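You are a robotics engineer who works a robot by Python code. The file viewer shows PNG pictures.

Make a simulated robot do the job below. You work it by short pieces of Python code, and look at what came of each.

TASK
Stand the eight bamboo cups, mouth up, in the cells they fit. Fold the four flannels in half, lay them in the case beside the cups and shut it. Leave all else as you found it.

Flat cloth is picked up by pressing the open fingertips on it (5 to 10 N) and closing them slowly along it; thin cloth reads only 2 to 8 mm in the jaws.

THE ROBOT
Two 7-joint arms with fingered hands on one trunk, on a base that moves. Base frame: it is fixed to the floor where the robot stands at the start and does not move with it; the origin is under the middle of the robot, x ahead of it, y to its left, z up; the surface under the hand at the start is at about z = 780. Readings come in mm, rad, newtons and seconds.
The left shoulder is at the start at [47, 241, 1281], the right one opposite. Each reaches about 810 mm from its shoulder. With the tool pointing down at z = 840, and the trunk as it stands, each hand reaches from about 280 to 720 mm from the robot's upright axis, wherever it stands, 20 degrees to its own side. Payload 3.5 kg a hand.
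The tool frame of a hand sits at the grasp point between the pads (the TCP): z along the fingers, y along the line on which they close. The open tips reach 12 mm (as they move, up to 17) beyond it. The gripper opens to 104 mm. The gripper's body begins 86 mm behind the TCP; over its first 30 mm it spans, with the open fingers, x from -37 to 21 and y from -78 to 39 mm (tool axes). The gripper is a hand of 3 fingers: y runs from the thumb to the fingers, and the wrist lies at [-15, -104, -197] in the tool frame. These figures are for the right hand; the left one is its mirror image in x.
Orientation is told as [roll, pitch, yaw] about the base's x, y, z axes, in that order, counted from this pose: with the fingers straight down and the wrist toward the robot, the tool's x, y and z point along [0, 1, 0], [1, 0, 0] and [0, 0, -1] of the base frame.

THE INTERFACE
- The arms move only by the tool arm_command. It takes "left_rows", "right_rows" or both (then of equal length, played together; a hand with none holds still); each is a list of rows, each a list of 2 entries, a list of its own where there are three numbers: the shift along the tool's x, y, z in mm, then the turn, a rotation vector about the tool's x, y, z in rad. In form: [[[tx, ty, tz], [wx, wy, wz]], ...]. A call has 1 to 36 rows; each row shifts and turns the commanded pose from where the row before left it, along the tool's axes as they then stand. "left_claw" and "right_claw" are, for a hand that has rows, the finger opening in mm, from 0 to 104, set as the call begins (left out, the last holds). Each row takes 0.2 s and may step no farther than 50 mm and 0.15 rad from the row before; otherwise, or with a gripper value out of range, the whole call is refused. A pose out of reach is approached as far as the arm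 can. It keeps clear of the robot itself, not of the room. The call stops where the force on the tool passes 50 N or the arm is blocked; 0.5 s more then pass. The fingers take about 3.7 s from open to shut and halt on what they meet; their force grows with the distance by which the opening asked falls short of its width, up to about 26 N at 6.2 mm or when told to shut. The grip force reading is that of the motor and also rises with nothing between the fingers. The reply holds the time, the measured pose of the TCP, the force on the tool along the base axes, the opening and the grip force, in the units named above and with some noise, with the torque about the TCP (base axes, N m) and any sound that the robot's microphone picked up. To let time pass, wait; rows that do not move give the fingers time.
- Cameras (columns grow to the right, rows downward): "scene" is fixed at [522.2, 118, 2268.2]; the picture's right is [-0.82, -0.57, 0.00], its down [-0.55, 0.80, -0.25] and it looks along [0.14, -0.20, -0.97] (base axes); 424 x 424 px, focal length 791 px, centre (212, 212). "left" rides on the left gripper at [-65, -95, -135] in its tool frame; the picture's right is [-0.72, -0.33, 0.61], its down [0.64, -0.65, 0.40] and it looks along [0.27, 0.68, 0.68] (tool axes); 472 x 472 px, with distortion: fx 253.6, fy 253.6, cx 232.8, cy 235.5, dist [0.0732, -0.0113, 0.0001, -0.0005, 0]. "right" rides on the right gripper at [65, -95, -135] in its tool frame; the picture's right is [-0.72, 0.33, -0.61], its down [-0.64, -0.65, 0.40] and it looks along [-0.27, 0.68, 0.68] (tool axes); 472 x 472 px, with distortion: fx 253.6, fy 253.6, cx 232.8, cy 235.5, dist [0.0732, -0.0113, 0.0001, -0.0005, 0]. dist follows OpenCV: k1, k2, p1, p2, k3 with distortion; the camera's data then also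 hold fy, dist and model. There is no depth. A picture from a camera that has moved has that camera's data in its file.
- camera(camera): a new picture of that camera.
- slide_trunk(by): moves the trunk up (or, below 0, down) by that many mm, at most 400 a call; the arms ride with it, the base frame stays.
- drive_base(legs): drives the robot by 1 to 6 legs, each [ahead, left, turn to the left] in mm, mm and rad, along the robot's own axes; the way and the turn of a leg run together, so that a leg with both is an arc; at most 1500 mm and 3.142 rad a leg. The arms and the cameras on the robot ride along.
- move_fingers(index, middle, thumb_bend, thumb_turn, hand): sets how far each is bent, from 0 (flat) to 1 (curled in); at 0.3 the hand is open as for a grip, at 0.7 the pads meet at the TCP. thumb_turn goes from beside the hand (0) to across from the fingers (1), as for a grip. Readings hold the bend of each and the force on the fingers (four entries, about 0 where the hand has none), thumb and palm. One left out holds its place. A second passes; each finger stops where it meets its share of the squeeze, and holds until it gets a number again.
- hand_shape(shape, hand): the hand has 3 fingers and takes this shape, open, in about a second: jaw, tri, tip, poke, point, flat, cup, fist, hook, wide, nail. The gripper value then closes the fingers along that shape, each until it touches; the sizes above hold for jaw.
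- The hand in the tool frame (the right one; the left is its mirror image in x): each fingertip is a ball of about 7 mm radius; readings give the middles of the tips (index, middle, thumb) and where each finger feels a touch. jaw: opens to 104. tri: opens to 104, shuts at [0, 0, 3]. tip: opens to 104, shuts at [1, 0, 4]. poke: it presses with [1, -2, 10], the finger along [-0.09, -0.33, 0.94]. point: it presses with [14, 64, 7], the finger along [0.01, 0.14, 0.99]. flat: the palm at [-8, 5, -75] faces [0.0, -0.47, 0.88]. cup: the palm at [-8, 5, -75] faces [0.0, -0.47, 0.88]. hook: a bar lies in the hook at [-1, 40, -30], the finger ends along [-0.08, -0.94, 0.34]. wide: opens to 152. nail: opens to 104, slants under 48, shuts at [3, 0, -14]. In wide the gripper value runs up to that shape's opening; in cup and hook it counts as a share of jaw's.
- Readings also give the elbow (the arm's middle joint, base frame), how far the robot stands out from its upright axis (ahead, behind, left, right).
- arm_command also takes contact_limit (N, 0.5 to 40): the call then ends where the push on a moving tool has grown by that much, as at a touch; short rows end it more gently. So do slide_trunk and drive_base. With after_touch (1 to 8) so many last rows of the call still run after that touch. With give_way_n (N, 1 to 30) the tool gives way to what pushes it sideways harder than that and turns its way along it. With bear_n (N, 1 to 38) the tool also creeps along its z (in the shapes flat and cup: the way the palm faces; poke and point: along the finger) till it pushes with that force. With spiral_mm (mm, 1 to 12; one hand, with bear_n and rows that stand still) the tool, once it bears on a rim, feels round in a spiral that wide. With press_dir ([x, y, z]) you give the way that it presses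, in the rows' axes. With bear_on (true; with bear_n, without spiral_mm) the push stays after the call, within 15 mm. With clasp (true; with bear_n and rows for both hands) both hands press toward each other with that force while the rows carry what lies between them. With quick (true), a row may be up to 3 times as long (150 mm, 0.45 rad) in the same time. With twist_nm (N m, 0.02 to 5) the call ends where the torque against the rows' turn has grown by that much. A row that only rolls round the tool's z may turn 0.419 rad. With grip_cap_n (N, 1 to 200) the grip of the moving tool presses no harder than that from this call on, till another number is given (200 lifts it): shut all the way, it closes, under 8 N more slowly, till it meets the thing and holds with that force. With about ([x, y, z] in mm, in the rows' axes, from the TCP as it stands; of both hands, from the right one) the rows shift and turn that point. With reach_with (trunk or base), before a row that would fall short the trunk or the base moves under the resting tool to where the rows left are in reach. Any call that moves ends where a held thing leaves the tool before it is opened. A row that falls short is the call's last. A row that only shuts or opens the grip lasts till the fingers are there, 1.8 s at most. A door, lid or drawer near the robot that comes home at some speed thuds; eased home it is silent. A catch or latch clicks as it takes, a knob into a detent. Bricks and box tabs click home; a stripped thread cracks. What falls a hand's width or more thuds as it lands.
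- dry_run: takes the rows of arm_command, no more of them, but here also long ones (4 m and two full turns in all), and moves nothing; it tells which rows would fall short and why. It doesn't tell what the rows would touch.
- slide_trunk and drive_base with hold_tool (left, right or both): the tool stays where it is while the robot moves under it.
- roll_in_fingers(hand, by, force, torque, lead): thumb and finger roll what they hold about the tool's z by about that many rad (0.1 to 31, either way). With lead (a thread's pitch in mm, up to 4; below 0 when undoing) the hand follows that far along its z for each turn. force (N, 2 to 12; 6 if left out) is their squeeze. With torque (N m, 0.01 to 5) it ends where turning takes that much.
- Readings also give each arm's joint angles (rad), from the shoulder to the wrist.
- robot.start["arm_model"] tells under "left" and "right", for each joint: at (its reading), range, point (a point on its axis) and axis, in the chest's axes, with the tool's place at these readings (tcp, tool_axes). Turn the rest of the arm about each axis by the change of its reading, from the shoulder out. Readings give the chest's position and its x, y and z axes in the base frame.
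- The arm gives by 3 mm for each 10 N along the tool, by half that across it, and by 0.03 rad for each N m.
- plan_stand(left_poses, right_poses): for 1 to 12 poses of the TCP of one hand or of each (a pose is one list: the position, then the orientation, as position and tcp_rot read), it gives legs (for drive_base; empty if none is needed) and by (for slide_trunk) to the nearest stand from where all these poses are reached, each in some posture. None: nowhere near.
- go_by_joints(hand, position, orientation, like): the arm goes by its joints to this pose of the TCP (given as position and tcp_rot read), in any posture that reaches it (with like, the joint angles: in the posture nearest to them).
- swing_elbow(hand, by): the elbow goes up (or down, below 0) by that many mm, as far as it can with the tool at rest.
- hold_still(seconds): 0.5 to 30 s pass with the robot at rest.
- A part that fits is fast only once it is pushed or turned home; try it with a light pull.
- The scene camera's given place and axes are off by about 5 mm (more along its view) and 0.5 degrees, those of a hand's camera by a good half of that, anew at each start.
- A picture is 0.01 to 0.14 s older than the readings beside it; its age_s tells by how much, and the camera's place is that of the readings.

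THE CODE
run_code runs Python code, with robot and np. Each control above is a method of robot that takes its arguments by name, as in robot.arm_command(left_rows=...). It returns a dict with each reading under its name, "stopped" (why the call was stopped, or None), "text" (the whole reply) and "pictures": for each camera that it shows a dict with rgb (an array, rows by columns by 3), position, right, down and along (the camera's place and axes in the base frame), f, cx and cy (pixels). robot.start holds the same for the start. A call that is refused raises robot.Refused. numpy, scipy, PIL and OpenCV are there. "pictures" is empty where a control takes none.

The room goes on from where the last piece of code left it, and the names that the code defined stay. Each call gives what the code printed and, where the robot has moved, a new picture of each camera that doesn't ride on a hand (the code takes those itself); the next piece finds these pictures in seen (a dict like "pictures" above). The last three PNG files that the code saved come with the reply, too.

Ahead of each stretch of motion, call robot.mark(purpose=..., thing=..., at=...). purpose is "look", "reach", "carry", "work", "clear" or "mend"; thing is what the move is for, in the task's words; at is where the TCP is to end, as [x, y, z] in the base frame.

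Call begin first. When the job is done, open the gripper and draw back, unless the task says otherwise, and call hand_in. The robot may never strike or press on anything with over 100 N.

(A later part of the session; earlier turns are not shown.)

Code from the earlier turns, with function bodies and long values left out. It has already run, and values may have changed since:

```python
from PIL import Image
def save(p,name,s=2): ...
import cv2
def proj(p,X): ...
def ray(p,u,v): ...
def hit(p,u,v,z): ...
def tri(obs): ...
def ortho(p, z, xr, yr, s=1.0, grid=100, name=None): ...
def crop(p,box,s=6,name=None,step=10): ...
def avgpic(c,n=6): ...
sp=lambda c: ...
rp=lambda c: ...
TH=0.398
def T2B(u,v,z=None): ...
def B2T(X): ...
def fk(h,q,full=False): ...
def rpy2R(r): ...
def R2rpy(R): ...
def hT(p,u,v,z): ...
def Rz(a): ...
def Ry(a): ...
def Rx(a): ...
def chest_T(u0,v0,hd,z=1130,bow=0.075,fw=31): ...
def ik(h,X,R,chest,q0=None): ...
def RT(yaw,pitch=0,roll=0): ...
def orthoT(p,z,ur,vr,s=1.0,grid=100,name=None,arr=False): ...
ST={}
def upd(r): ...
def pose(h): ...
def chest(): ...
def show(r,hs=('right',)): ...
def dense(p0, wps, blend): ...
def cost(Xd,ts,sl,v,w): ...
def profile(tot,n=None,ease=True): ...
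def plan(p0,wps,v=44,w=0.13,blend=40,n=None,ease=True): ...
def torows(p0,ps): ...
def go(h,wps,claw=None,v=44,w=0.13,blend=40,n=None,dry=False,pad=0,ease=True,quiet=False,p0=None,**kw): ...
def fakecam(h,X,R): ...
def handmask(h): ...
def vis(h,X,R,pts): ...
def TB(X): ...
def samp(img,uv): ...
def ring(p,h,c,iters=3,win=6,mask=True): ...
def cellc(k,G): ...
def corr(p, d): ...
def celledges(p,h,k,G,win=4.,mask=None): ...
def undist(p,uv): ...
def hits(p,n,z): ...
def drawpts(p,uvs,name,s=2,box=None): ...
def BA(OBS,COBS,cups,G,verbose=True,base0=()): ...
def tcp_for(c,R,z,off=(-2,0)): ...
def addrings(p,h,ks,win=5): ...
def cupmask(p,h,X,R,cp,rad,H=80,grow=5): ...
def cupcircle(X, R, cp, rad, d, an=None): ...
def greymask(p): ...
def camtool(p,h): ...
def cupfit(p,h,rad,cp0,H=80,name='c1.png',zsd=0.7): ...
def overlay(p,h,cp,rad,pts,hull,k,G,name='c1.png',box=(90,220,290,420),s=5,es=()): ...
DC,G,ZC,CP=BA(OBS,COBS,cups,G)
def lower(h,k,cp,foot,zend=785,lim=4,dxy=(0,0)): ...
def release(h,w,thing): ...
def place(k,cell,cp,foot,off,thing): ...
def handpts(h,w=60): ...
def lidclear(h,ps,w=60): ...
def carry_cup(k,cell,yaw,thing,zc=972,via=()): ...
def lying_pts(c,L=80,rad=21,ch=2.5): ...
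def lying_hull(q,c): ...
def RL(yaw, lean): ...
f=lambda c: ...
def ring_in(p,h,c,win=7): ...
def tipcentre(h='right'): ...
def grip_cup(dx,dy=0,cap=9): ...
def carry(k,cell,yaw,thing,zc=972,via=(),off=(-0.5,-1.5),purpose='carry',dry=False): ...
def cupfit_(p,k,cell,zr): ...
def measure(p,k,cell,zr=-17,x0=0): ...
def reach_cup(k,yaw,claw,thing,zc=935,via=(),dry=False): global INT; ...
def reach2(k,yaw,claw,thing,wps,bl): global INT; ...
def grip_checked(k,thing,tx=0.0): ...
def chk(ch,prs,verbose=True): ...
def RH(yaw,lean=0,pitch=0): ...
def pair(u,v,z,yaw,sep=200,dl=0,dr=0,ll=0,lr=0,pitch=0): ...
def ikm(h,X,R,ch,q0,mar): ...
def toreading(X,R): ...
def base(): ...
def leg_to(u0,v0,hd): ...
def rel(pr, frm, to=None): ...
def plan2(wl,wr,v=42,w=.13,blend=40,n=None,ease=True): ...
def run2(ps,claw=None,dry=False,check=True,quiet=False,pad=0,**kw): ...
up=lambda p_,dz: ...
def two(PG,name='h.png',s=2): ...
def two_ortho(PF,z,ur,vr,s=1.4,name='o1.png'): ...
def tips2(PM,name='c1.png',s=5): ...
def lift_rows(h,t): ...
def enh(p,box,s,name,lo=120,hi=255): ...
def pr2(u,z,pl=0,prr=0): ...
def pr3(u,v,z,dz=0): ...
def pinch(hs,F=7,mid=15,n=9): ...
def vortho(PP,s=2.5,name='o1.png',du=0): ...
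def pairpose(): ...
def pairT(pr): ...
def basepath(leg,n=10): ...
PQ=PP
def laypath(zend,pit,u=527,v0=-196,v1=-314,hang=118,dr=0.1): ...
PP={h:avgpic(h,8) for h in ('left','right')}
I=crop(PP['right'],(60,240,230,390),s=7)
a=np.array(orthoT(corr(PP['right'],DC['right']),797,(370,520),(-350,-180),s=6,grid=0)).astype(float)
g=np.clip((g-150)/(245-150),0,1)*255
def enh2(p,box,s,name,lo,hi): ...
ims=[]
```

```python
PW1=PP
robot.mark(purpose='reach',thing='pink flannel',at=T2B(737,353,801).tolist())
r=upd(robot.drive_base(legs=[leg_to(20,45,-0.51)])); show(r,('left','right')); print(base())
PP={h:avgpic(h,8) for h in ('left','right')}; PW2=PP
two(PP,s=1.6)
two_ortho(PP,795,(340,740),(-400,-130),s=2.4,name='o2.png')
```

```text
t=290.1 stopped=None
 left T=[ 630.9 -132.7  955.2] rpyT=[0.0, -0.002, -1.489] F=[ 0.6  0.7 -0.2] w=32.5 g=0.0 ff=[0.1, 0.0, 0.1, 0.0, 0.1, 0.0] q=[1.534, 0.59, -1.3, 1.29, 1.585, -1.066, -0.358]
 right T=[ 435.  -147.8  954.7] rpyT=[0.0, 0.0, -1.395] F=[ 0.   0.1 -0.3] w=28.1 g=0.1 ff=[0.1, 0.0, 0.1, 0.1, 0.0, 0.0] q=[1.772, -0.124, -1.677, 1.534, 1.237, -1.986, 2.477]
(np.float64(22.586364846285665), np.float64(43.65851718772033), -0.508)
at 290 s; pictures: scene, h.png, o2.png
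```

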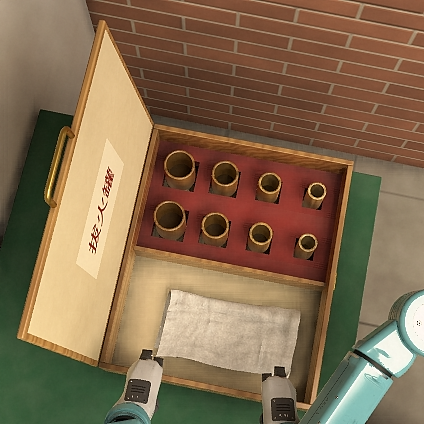

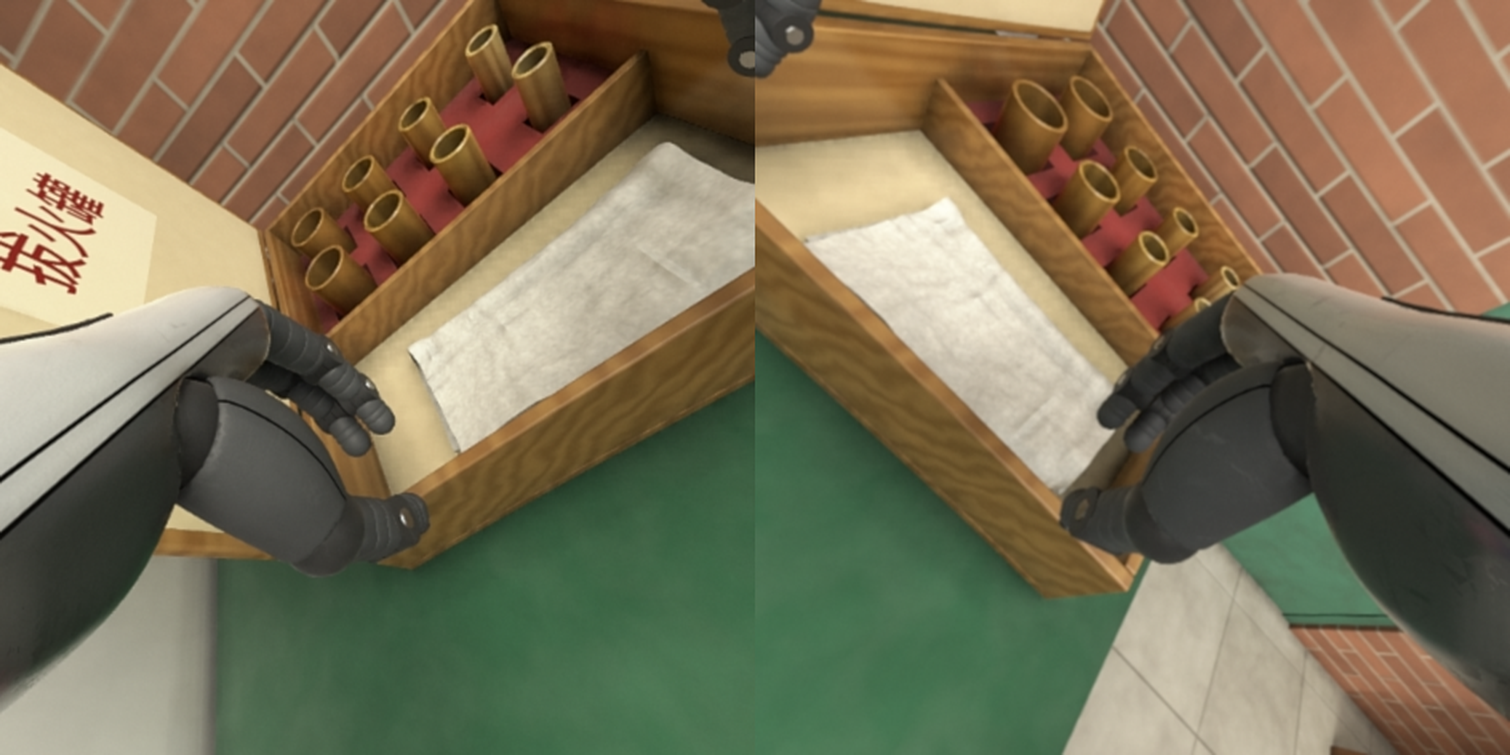

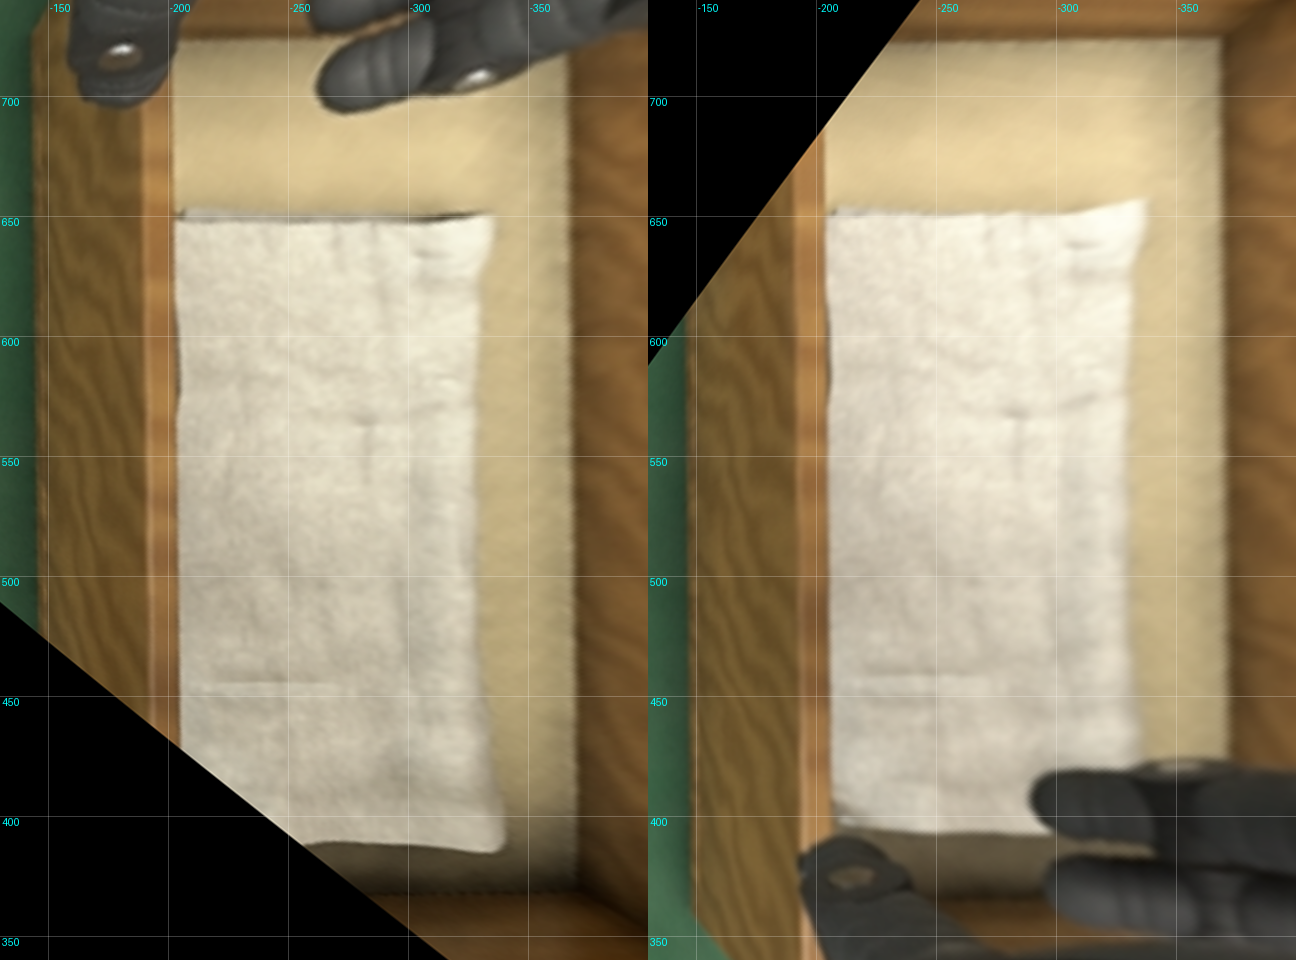

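```python
from scipy.ndimage import gaussian_filter as gf
def hmap(pa,pb,ur,vr,zs,s=2,win=7,dv=0,du=0):
    C=[]
    for z in zs:
        A=orthoT(pa,z,ur,vr,s,arr=True).astype(float).mean(2); B=orthoT(pb,z,(ur[0]+du,ur[1]+du),(vr[0]+dv,vr[1]+dv),s,arr=True).astype(float).mean(2)
        A=gf(A,1)-gf(A,5); B=gf(B,1)-gf(B,5); w=win*s
        C.append(gf(A*B,w)/np.sqrt(gf(A*A,w)*gf(B*B,w)+1e-9))
    C=np.array(C); return np.array(zs)[C.argmax(0)],C.max(0)
zs=np.arange(784,816,.5)
out=[]
for pa,pb in ((corr(PW1['right'],DC['right']),corr(PW2['right'],DC['right'])),(corr(PW2['left'],DC['left']),corr(PW2['right'],DC['right']))):
    best=None
    for d in (-3,-2,-1,0,1,2,3):
        kw={'du':d} if len(out)==0 else {'dv':d}
        H,Q=hmap(pa,pb,(380,670),(-345,-195),zs,win=5,**kw); m=Q[80:-80,40:-60].mean()
        if best is None or m>best[0]: best=(m,d,H,Q)
    m,d,H,Q=best; print(m,d); out.append((H,Q))
    print('v:',[-195-j//2 for j in range(30,280,24)])
    for i in range(50,560,24): print(670-i//2,' '.join(f"{H[i,j]:5.1f}" if Q[i,j]>.45 else '   . ' for j in range(30,280,24)))
sc=avgpic('scene',8); enh2(sc,(140,275,320,395),6,'sc.png',100,230)
```

```text
0.7476501567253057 0
v: [-210, -222, -234, -246, -258, -270, -282, -294, -306, -318, -330]
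645    .     .     .     .     .     .     .  811.0 815.5 815.5    . 
633    .     .     .     .     .     .     .  815.5 813.5 813.0 811.0
621    .     .     .     .     .     .  805.5 809.0 811.0 809.5 807.5
609    .     .     .     .     .     .  806.0 810.0 812.0 812.5    . 
597    .     .     .     .     .  806.0 806.5 810.0 811.0 811.0 807.5
585    .     .     .     .  806.0 806.5 807.0 809.5 811.0 810.5 806.5
573    .     .     .  806.5 806.5 806.5 806.5 809.5 811.0 811.0    . 
561    .     .  806.5 806.5 807.0 806.5 806.0 810.0 811.0 810.5    . 
549    .  806.5 804.5 804.0 804.5 805.0 806.0 807.0 809.5 807.5 804.0
537 809.0 805.0 804.0 803.5 804.5 804.5 805.0 806.5 809.5 807.5 805.0
525 810.5 805.5 803.5 803.0 803.5 805.0 806.5 807.5 810.0 808.5 806.0
513 810.5 805.5 804.5 803.5 803.5 804.5 805.0 806.0 810.5 808.0 804.5
501 810.5 805.5 805.0 804.5 804.0 804.0 805.0 805.0 811.0 809.5 805.5
489 810.5 805.5 805.0 804.5 804.0 804.0 805.0 804.5 809.5 807.5 805.0
477 811.0 807.0 806.5 805.0 805.0 803.5 804.0 803.5 811.0 809.0 805.0
465 810.5 806.0 807.5 807.0 806.5 805.5 804.5 806.0 811.5 809.0 806.0
453 810.0 806.5 808.0 808.0 807.5 807.0 805.5 807.5 810.5 808.0 803.5
441 811.0 810.5 810.5 809.0 808.5 808.5 807.0 810.5 812.0    .  804.5
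429 812.5 812.0 813.5 810.5 809.5 805.5    .     .     .     .     . 
417 811.0 813.0 815.5 814.0 810.5    .     .     .     .     .     . 
405 812.0 815.0 815.5 815.5 812.0 802.0    .     .     .     .  806.5
393 808.0 815.5 812.0 815.5 808.5 804.5 791.5 784.0    .     .     . 
0.8672422154764464 -1
v: [-210, -222, -234, -246, -258, -270, -282, -294, -306, -318, -330]
645 804.0 807.5 806.5 806.5 808.0 809.5 808.5 813.0 815.5 815.5 815.5
633 804.5 806.5 806.0 806.5 806.5 808.0 808.5 809.5 815.5 813.0 801.5
621 802.5 804.0 803.5 803.0 803.0 803.5 804.0 807.5 808.5 807.5 802.0
609 804.0 803.5 802.5 802.5 802.5 803.5 805.5 807.0 809.0 807.0 785.5
597 784.0 804.0 803.5 803.0 803.0 803.5 803.5 806.0 809.5 806.5 795.0
585 804.5 805.0 803.5 803.0 804.0 804.5 804.5 807.0 809.5 807.5 798.0
573 804.0 806.0 804.0 804.0 804.0 805.0 804.5 806.0 809.5 808.0 801.5
561 805.0 804.5 803.5 803.5 803.5 805.5 804.0 805.0 809.0 806.0 799.0
549 804.5 802.5 801.0 801.5 802.0 803.0 802.0 804.0 809.0 807.0 797.5
537 804.5 801.5 800.0 800.5 801.0 801.5 801.5 802.5 810.0 808.0 798.5
525 802.5 802.0 801.0 800.5 800.0 802.0 802.5 802.5 808.0 806.5 794.5
513 802.5 802.5 801.5 800.0 800.0 800.0 802.5 803.5 809.0 807.5 797.0
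501 803.0 802.5 802.0 801.0 800.5 800.5 801.0 800.5 809.5 807.0 799.5
489 802.5 803.0 802.0 800.5 800.5 800.0 800.5 801.0 809.0 805.0 798.0
477 800.5 802.5 802.5 802.0 801.0 799.0 801.0 800.5 805.5 802.0 793.5
465 801.5 804.0 805.0 805.0 804.0 802.0 800.5 801.5 806.0 803.5 797.0
453 800.5 803.0 804.0 804.5 803.5 802.5 802.0 803.0 808.5 806.5 798.0
441 784.0 802.5 806.5 804.5 804.5 804.5 802.5 802.5 809.0 807.0 802.0
429 784.0    .  809.0 807.0 804.0 802.5 797.5    .     .     .     . 
417    .     .     .  810.5 807.0    .     .     .     .     .     . 
405    .     .     .  813.5 810.0 808.5    .     .     .     .  810.0
393    .     .     .  812.0 809.0 808.0 807.0    .     .  788.0 791.0
at 290 s; pictures: sc.png
```

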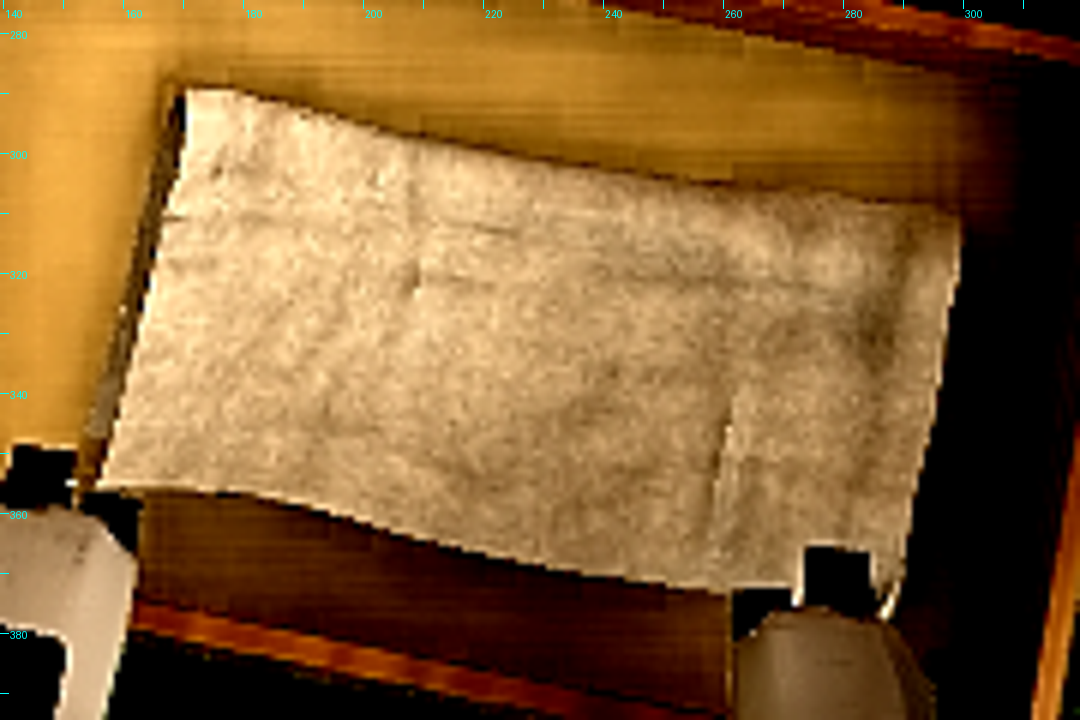

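```python
def hmap2(pa,pb,ur,vr,zs,s=2,win=4,maskf=None):
    C=[]
    for z in zs:
        Ac=orthoT(pa,z,ur,vr,s,arr=True).astype(float); Bc=orthoT(pb,z,ur,vr,s,arr=True).astype(float)
        M=(maskf(Ac)&maskf(Bc)); M=cv2.erode(M.astype(np.uint8),np.ones((7,7))).astype(float)
        def hp(A):
            A=A.mean(2); return (gf(A*M,1)/(gf(M,1)+1e-6)-gf(A*M,5)/(gf(M,5)+1e-6))*M
        A,B=hp(Ac),hp(Bc); w=win*s
        C.append(gf(A*B,w)/np.sqrt(gf(A*A,w)*gf(B*B,w)+1e-4)*(gf(M,w)>.35))
    C=np.array(C); return np.array(zs)[C.argmax(0)],C.max(0)
mw=lambda A:(A[...,2]>135)&(A[...,2]>.83*A[...,0])
zs=np.arange(794,826,.5)
import matplotlib; matplotlib.use('Agg')
```

```text
Traceback (most recent call last):
  File "code101", line 13, in <module>
    import matplotlib; matplotlib.use('Agg')
    ^^^^^^^^^^^^^^^^^
ModuleNotFoundError: No module named 'matplotlib'
at 290 s; pictures: none, as the robot has not moved
```

```python
zs=np.arange(794,826,.5); ims=[]
prs=((corr(PW1['right'],DC['right']),corr(PW2['right'],DC['right'])),(corr(PW1['right'],DC['right']),corr(PW2['left'],DC['left'])),(corr(PW2['left'],DC['left']),corr(PW2['right'],DC['right'])))
for pa,pb in prs:
    H,Q=hmap2(pa,pb,(380,520),(-345,-190),zs,maskf=mw,win=4)
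    print('v:  ',' '.join(f"{-190-j//2:5d}" for j in range(24,300,20)))
    for i in range(40,262,16): print(520-i//2,' ',' '.join(f"{H[i,j]:5.1f}" if Q[i,j]>.55 else '   . ' for j in range(24,300,20)))
    c=cv2.applyColorMap(np.clip((H-798)/22*255,0,255).astype(np.uint8),cv2.COLORMAP_JET)[...,::-1].copy(); c[Q<.5]=0; ims.append(c)
Image.fromarray(np.hstack(ims)).resize((1395,420),Image.NEAREST).save('c1.png')
```

```text
v:    -202  -212  -222  -232  -242  -252  -262  -272  -282  -292  -302  -312  -322  -332
500   806.0 806.5 805.5 805.0 804.5 804.0 804.0 804.5 805.0 804.5 813.0 811.5    .     . 
492   806.5 807.0 805.5 805.0 805.0 804.5 804.0 804.0 805.5 804.5 809.5 809.5 797.0    . 
484      .  806.0 806.0 806.0 805.0 804.5 803.5 804.0 804.5 804.0 810.5 810.5    .     . 
476   808.5 807.0 807.0 807.5 805.0 805.5 804.5 803.5 804.0 803.5 812.0 811.5    .     . 
468   805.5 806.5 806.5 807.0 806.5 805.5 805.5 805.0 804.0 805.0 813.5 812.5    .     . 
460   804.5 805.5 805.5 807.0 809.5 810.0 807.0 806.0 805.0 806.5 812.5 813.5    .     . 
452   804.5 804.5 806.5 808.0 808.0 807.5 807.5 807.0 805.5 807.5 823.5 814.0 800.0    . 
444   805.0 807.0 809.0 810.0 809.0 808.5 808.0 809.0 806.5 809.5 822.5 815.5 804.5    . 
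436   805.5 808.5 811.5 812.0 810.0 809.5 809.0 808.5 807.0 811.5 811.5 816.0 806.0    . 
428   805.5 809.5 812.0 814.5 811.0 810.0 809.5 807.0 807.0 812.0 814.0 814.0 805.0    . 
420   806.0 809.0 813.0 815.5 814.0 811.5 810.0 808.0 807.0 799.0    .     .     .     . 
412   810.5 810.5 815.0 818.0 816.5 814.0 813.0 811.0    .     .     .     .     .     . 
404      .  813.0 817.0 819.0 819.0 816.0 813.5 810.5    .     .     .     .     .     . 
396      .     .     .     .     .     .     .     .     .     .     .     .     .     . 
v:    -202  -212  -222  -232  -242  -252  -262  -272  -282  -292  -302  -312  -322  -332
500      .  803.0    .  801.5 802.5 800.5 800.0 800.5 801.5 801.5 809.0 809.5    .     . 
492      .  804.5    .  802.0 802.0 801.0 800.0 800.5 801.5 801.0 806.0 809.5    .     . 
484      .  802.5 803.0    .  801.5 800.5 800.0 800.0 801.0 801.0 806.0 807.5    .     . 
476   803.0 803.0 803.5 803.5 802.0 801.0 800.0 800.0 800.0 800.5 805.5 807.0    .     . 
468      .  803.0 803.5 803.5 802.5 801.5 802.0 800.5 800.0 801.0 804.5 808.0    .     . 
460   802.0 803.0 804.0 804.0 804.5 803.5 804.5 802.5 801.0 802.0 806.0 809.5 799.5    . 
452   802.5 801.5 802.5 803.5 804.0 804.0 804.0 802.5 801.0 803.0 805.5 810.0    .     . 
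444   802.5 804.0 804.0 807.5 805.5 805.5 804.0 803.5 803.5 803.5 808.5 811.0 799.5    . 
436   803.5 805.0 807.5 807.5 806.5 805.5 805.0 804.0 803.0 803.5 807.5 809.5 802.5    . 
428      .  806.0 808.0 810.0 808.5 806.5 805.0 803.5 802.5 802.5 808.5 809.5 802.0    . 
420      .     .  809.0 811.0    .  806.5 806.0 802.5 800.5 825.0 807.0 807.5    .     . 
412      .     .     .  814.0    .     .  809.5 808.0 812.5 817.0 814.5    .     .     . 
404      .     .     .     .     .     .  808.0 808.0 812.5 814.5 815.0 816.0 794.5    . 
396      .     .     .     .     .     .     .     .     .     .     .     .     .     . 
v:    -202  -212  -222  -232  -242  -252  -262  -272  -282  -292  -302  -312  -322  -332
500   808.0 804.0    .  802.5 802.0 802.0 801.0 801.5 799.5 799.5 809.0 809.0    .     . 
492   811.0 804.5    .  800.5 803.0 800.0 801.0 801.5 799.5 801.5 809.0 810.0    .     . 
484   805.5 802.0 802.0    .  800.5 800.0 801.5 800.0 808.0 801.5 805.0 809.0    .     . 
476   804.5 803.0 802.0 802.0 802.0 804.0 802.0 798.5 807.0 801.0 804.5 803.5    .     . 
468      .  803.5 801.5 803.0 801.5 802.5 804.5 798.5 801.5 799.5 805.5    .     .     . 
460      .  803.0 803.0 802.5 804.5 802.5 803.0 803.0 802.5 802.5 807.0 808.5    .     . 
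452   804.5 802.0 802.5 801.5 801.5 804.5 802.0 802.0 803.5 802.0 804.0 809.5    .     . 
444      .  802.0 801.5 806.0 804.5 804.5 805.0 806.0 803.5 801.0 822.5 812.0    .     . 
436      .  803.0 806.5 806.0 805.0 803.5 806.0 803.0 801.0 799.0 808.5 808.5 802.5    . 
428      .  805.5 807.5    .  807.5 825.5 802.0 802.5 802.0 801.0 808.5 808.0 802.0    . 
420      .     .  809.5 812.0    .  808.0 812.5 806.0 800.5 795.5    .     .     .     . 
412      .     .     .  810.5    .     .  811.0 809.0    .     .     .     .     .     . 
404      .     .     .     .     .     .  810.5 808.0 802.5    .     .     .     .     . 
396      .     .     .     .     .     .     .     .     .     .     .     .     .     .
at 290 s; pictures: c1.png
```

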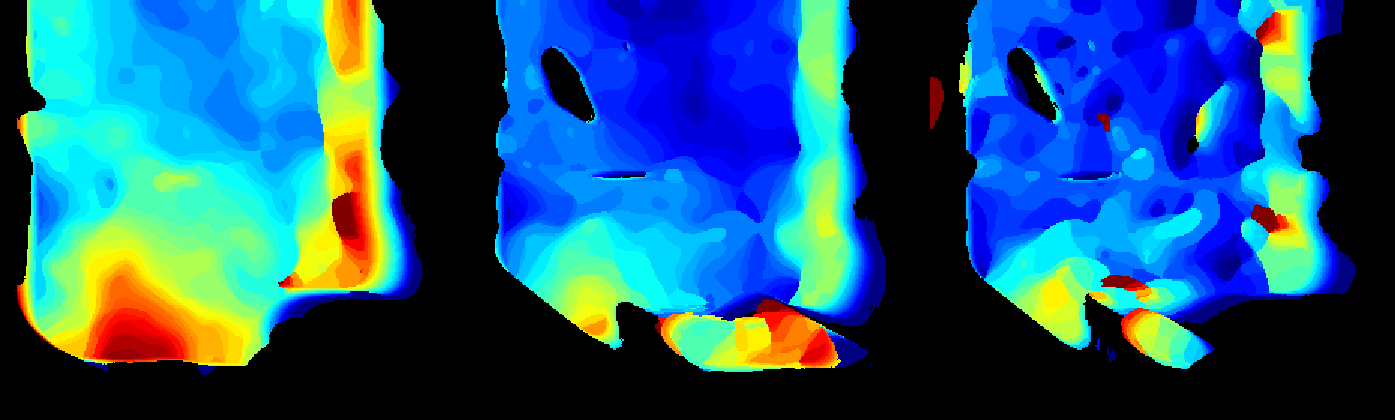

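```python
b=base(); hd=b[2]
Rr=RH(hd); cam=T2B(299,-212,1062); Xr=cam-Rr@np.array([65,-95,-135.]); print(B2T(Xr))
Xl=Xr+Rz(TH+hd)@np.array([20,215,15.])
ps=plan2([(Xl,RH(hd))],[(Xr,Rr)],v=40,w=.12)
print(B2T(Xl),lidclear('left',ps['left'],60))
robot.mark(purpose='reach',thing='pink flannel',at=T2B(737,353,801).tolist())
r=run2(ps,claw=60)
PP={h:avgpic(h,10) for h in ('left','right')}; PW3=PP
two(PP,s=1.6)
I=orthoT(corr(PP['right'],DC['right']),796,(370,480),(-350,-170),s=7,grid=50); I.save('c1.png')
```

```text
[ 350.4 -315.   927. ]
[ 472.4 -136.9  942. ] 81.76757757637176
t=292.6 stopped=None
 left T=[ 472.9 -137.1  941.8] rpyT=[-0.002, -0.002, -0.51] F=[0.1 0.3 0. ] w=57.8 g=0.0 ff=[0.0, 0.1, 0.0, 0.0, 0.1, 0.0] q=[1.513, 0.475, -1.459, 2.07, 0.761, -1.651, 1.513]
 right T=[ 350.5 -315.3  926.9] rpyT=[0.002, -0.005, -0.503] F=[ 0.5  0.8 -0.1] w=60.9 g=0.1 ff=[0.0, 0.0, 0.0, 0.0, 0.0, 0.0] q=[1.894, 0.789, -1.944, 2.285, 0.819, -1.3, 1.667] 
 ["left joints allow a turn about the tool's z of: [4.014, -1.745]", "right joints allow a turn about the tool's z of: [1.571, -0.873]"]
at 293 s; pictures: scene, h.png, c1.png
```

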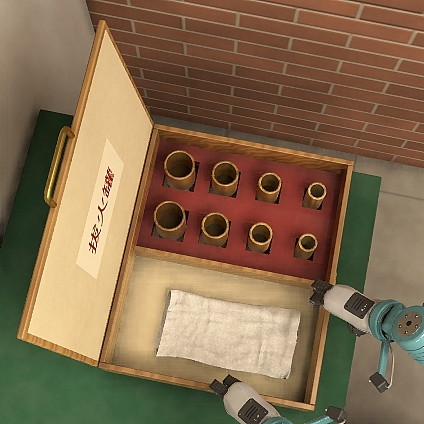

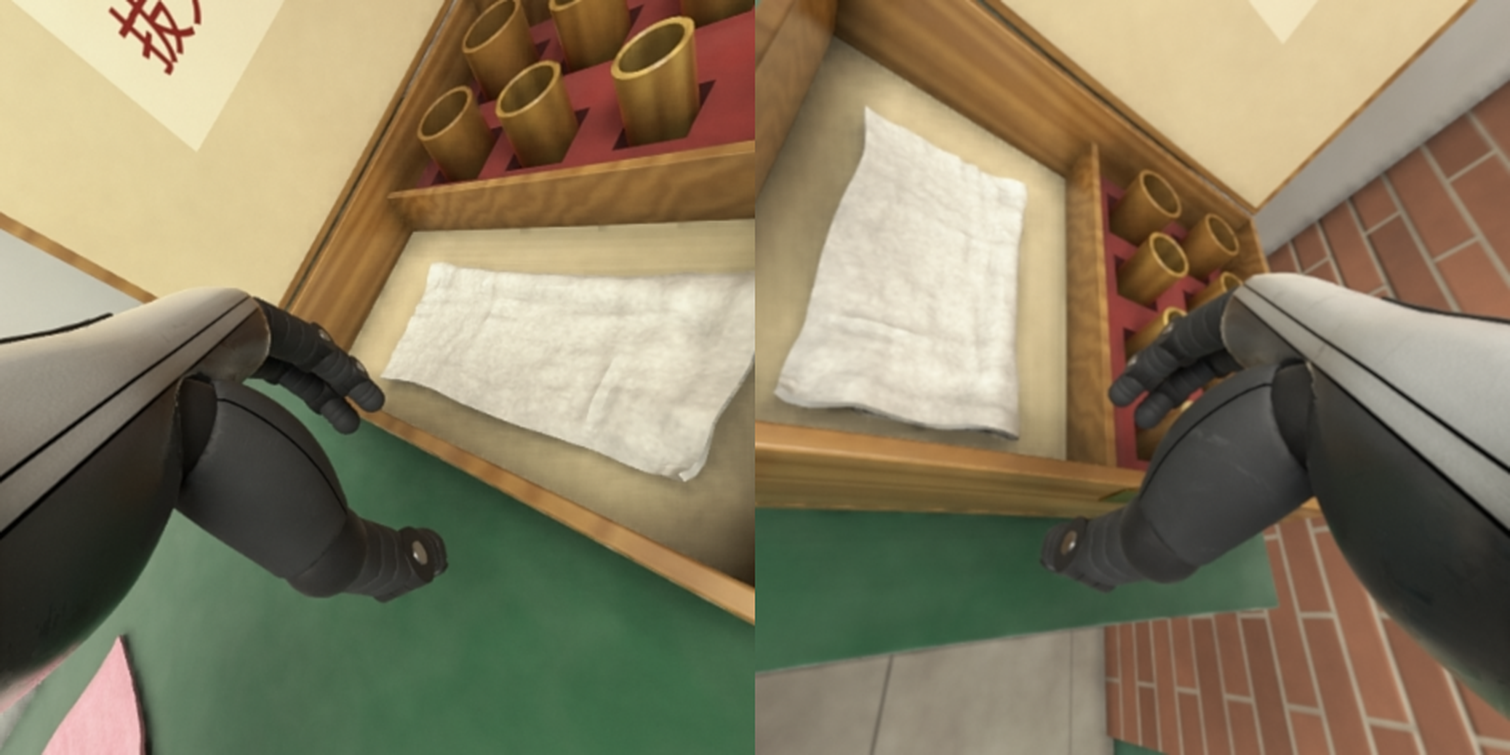

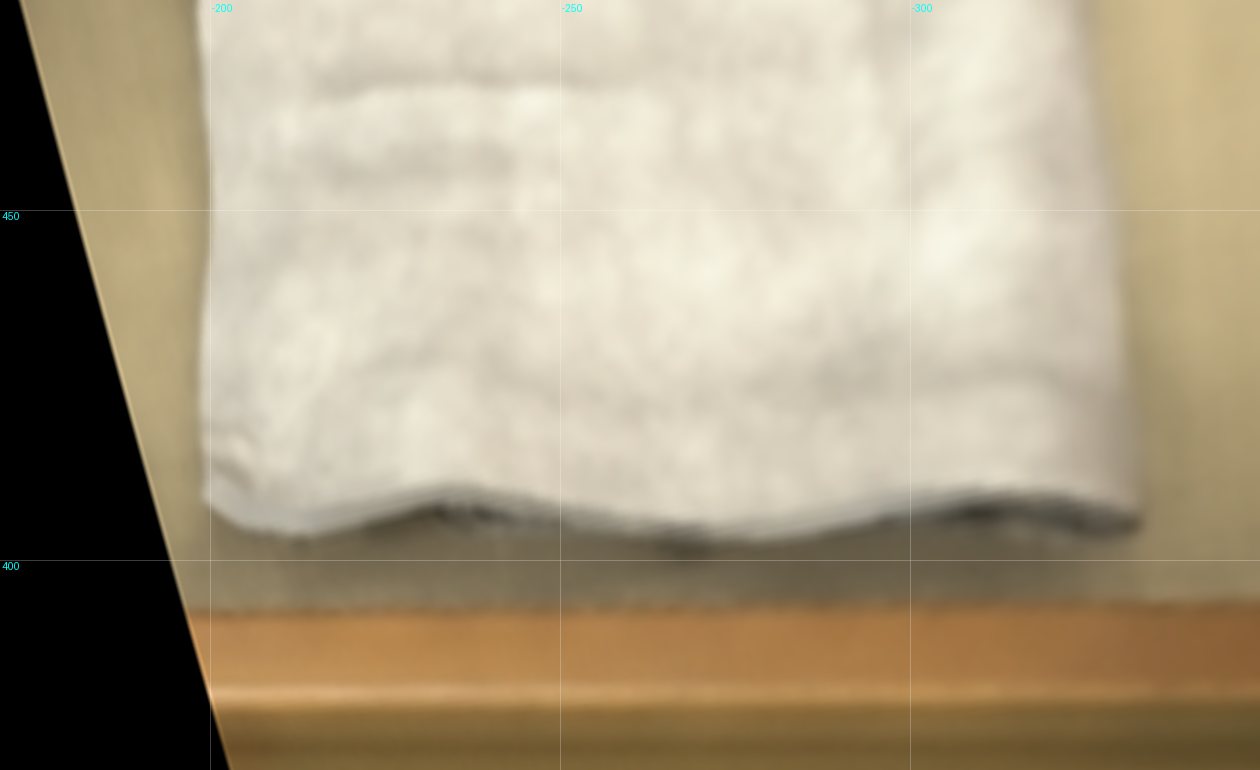

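```python
PP={h:avgpic(h,16) for h in ('left','right')}; PW3=PP
a=(np.clip(PP['right']['rgb'].astype(float)/230,0,1)**0.8*255).astype(np.uint8)
crop(a,(5,225,175,290),s=8,name='c1.png')
enh2(PP['left'],(350,200,472,320),9,'c2.png',60,245)
```

```text
at 293 s; pictures: c1.png, c2.png
```

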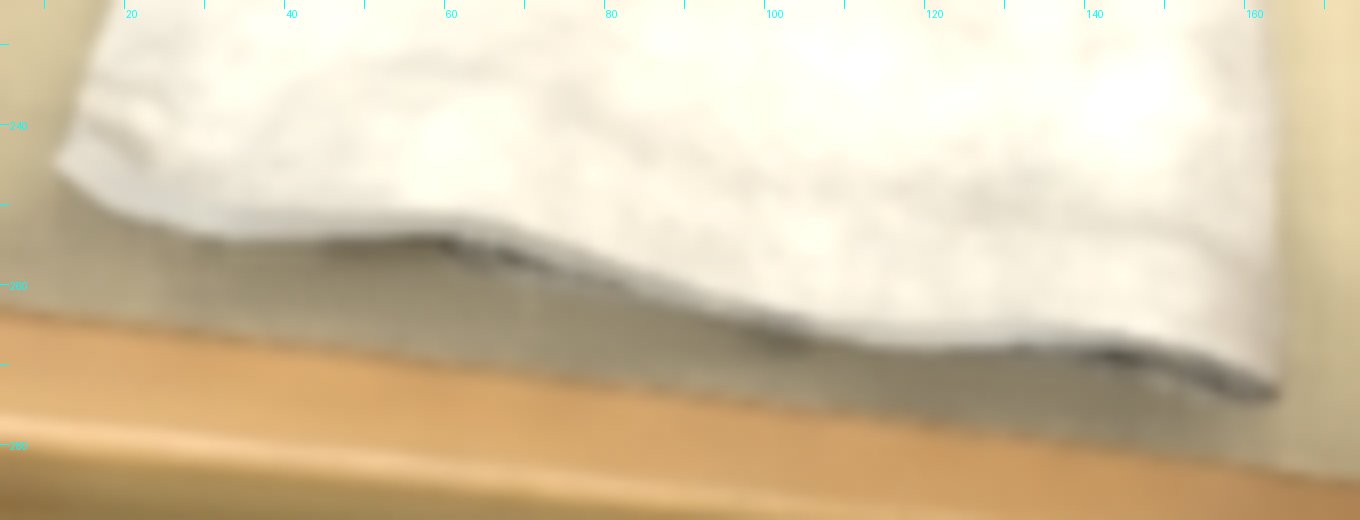

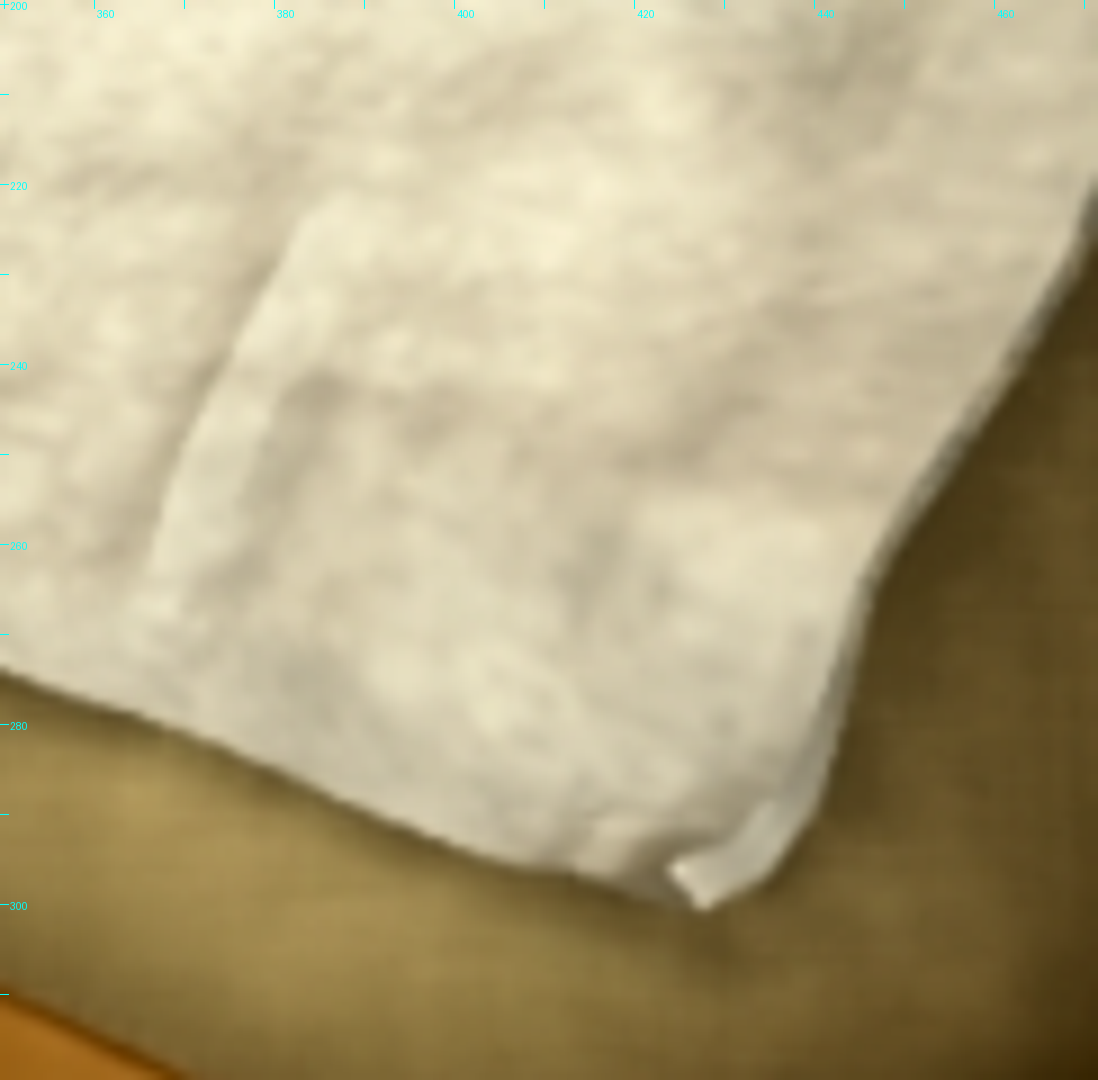

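```python
def leg_between(a,b):
    u,v,h=a; th=b[2]-h; c,s=np.cos(h),np.sin(h); d=np.array([c*(b[0]-u)+s*(b[1]-v),-s*(b[0]-u)+c*(b[1]-v)])
    V=np.eye(2) if abs(th)<1e-4 else np.array([[np.sin(th),-(1-np.cos(th))],[1-np.cos(th),np.sin(th)]])/th
    w=np.linalg.solve(V,d); return [float(w[0]),float(w[1]),float(th)]
def legs(*pts):
    P_=[base()]+list(pts); return [leg_between(a,b) for a,b in zip(P_[:-1],P_[1:])]
print(chest(), [ (k,ST[k]) for k in ST if k.startswith('chest') or k.startswith('stands') or k.startswith('trunk')])
for u0 in (15,25,33):
    ch=chest_T(u0,375,-0.05,z=1173,bow=0.156,fw=57); print(u0); chk(ch,[pair(737,353,794,-0.05)])
```

```text
(array([  57.9,   44.1, 1174.3]), array([[ 1. ,  0.1,  0.2],
       [-0.1,  1. , -0. ],
       [-0.2,  0. ,  1. ]])) [('trunk travel left (down, up)', [-268.0, 486.0]), ('stands out', [550.0, 240.0, 410.0, 500.0]), ('chest position', [57.9, 44.1, 1174.3]), ('chest axes', [[0.9821, -0.108, -0.1542], [0.1093, 0.994, 0.0], [0.1533, -0.0168, 0.988]])]
15
     l [1.3, -0.0, -1.2, 0.4, 0.7, -0.8, 0.6] e0 r [1.4, -0.2, -1.2, 0.2, 0.7, -0.7, 0.5] e3
25
     l [1.3, 0.1, -1.2, 0.6, 0.7, -0.8, 0.7] e0 r [1.3, -0.0, -1.2, 0.5, 0.7, -0.8, 0.7] e0
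33
     l [1.3, 0.1, -1.2, 0.7, 0.7, -0.9, 0.7] e0 r [1.3, 0.0, -1.2, 0.6, 0.7, -0.9, 0.7] e0
at 293 s; pictures: none, as the robot has not moved
```

```python
robot.mark(purpose='reach',thing='pink flannel',at=T2B(737,353,801).tolist())
r=upd(robot.drive_base(legs=legs((20,210,-0.28),(33,385,-0.05)))); show(r,('left','right')); print(base())
PP={h:avgpic(h,4) for h in ('left','right')}
two(PP,s=1.6)
two_ortho(PP,785,(560,920),(170,540),s=2,name='o2.png')
```

```text
t=295.4 stopped=None
 left T=[517.1 434.4 941.8] rpyT=[-0.002, -0.002, -0.051] F=[-0.1  0.3 -0.1] w=57.8 g=0.0 ff=[0.0, 0.0, 0.0, 0.0, 0.1, 0.0] q=[1.515, 0.473, -1.459, 2.068, 0.763, -1.651, 1.511]
 right T=[486.9 221.  927. ] rpyT=[0.002, -0.003, -0.044] F=[ 0.4  0.2 -0.4] w=60.9 g=0.0 ff=[0.0, 0.0, 0.1, 0.0, 0.0, 0.0] q=[1.894, 0.787, -1.944, 2.285, 0.82, -1.304, 1.669]
(np.float64(35.82953252508776), np.float64(395.09475395028176), -0.051000000000000045)
at 295 s; pictures: scene, h.png, o2.png
```

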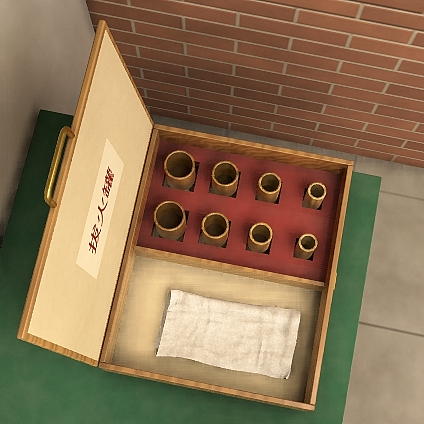

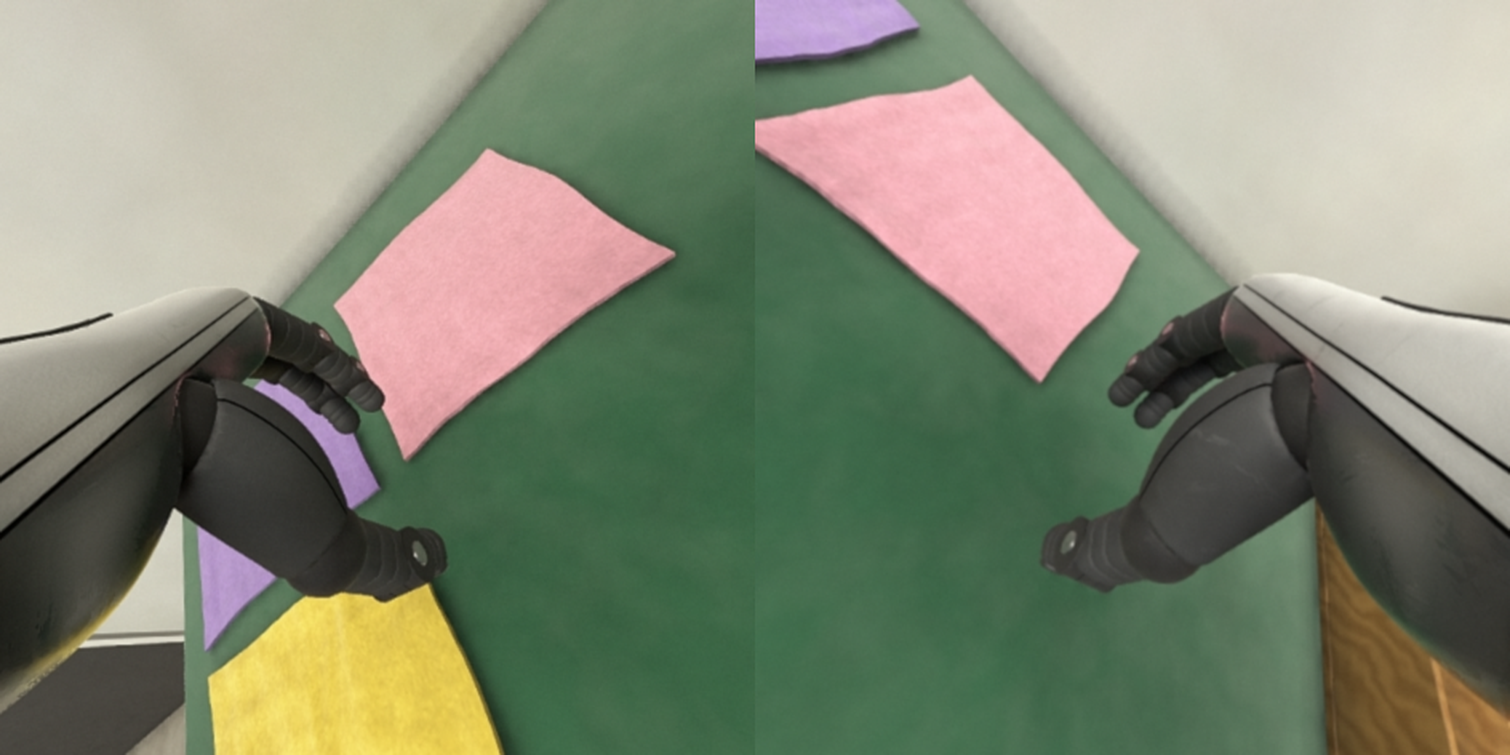

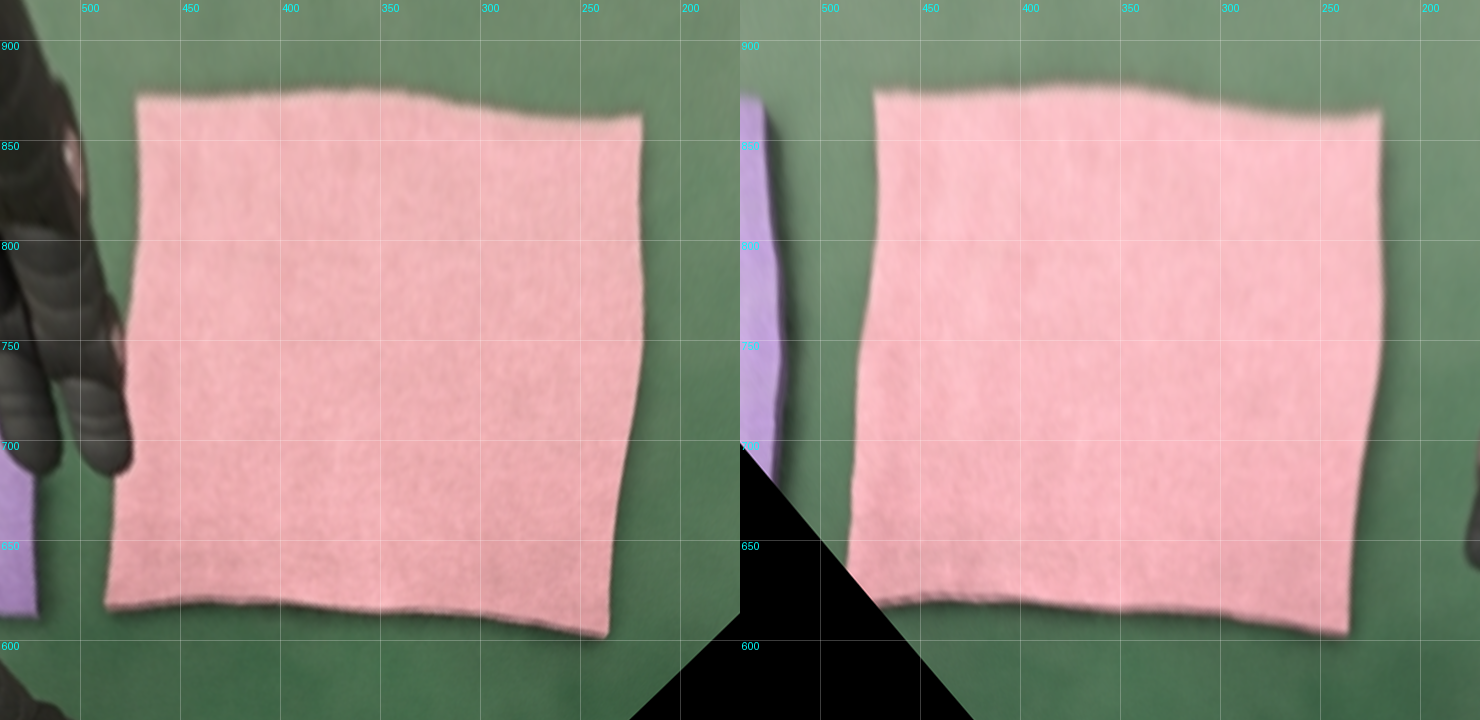

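```python
def topair(L,R_):
    L=np.array(L,float);R_=np.array(R_,float); c=(L+R_)/2; e=L-R_; return c,np.arctan2(-e[0],e[1]),np.hypot(*e)
c,yw,sp=topair((742.5,451),(729,247)); print(c,yw,sp)
W=[pair(c[0]-12,c[1],835,yw,sep=sp,pitch=-0.004),pair(c[0],c[1],801,yw,sep=sp,pitch=-0.004)]
ps=plan2([w['left'] for w in W],[w['right'] for w in W],v=42,blend=25)
robot.mark(purpose='reach',thing='pink flannel',at=T2B(c[0],c[1],795).tolist())
r=run2(ps)
PP={h:avgpic(h,3) for h in ('left','right')}
two(PP,s=1.6)
two_ortho(PP,786,(600,900),(190,510),s=2,name='o2.png')
print([ST[h+'_fingertips'] for h in ('left','right')])
```

```text
[735.8 349. ] -0.06608012086679271 204.4462031929182
t=298.2 stopped=None
 left T=[742.8 451.4 801.2] rpyT=[-0.0, -0.007, -0.068] F=[-0.2  0.9  0.4] w=57.8 g=0.1 ff=[0.0, 0.0, 0.0, 0.1, 0.0, 0.1] q=[1.375, 0.047, -1.464, 0.604, 0.843, -0.81, 0.775]
 right T=[729.  246.3 801.1] rpyT=[0.002, -0.002, -0.063] F=[ 0.2  0.  -0.3] w=60.9 g=0.1 ff=[0.0, 0.0, 0.0, 0.0, 0.0, 0.0] q=[1.518, 0.145, -1.892, 0.744, 1.124, -0.716, 0.97] 
 ["left joints allow a turn about the tool's z of: [0.349, -0.349]", "right joints allow a turn about the tool's z of: [0.524, -0.349]"]
[[[-6.4, 36.7, 4.2], [11.2, 37.2, 3.6], [0.2, -38.3, 2.6]], [[5.7, 36.5, 4.1], [-11.3, 36.7, 4.1], [-0.3, -38.0, 3.2]]]
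at 298 s; pictures: scene, h.png, o2.png
```

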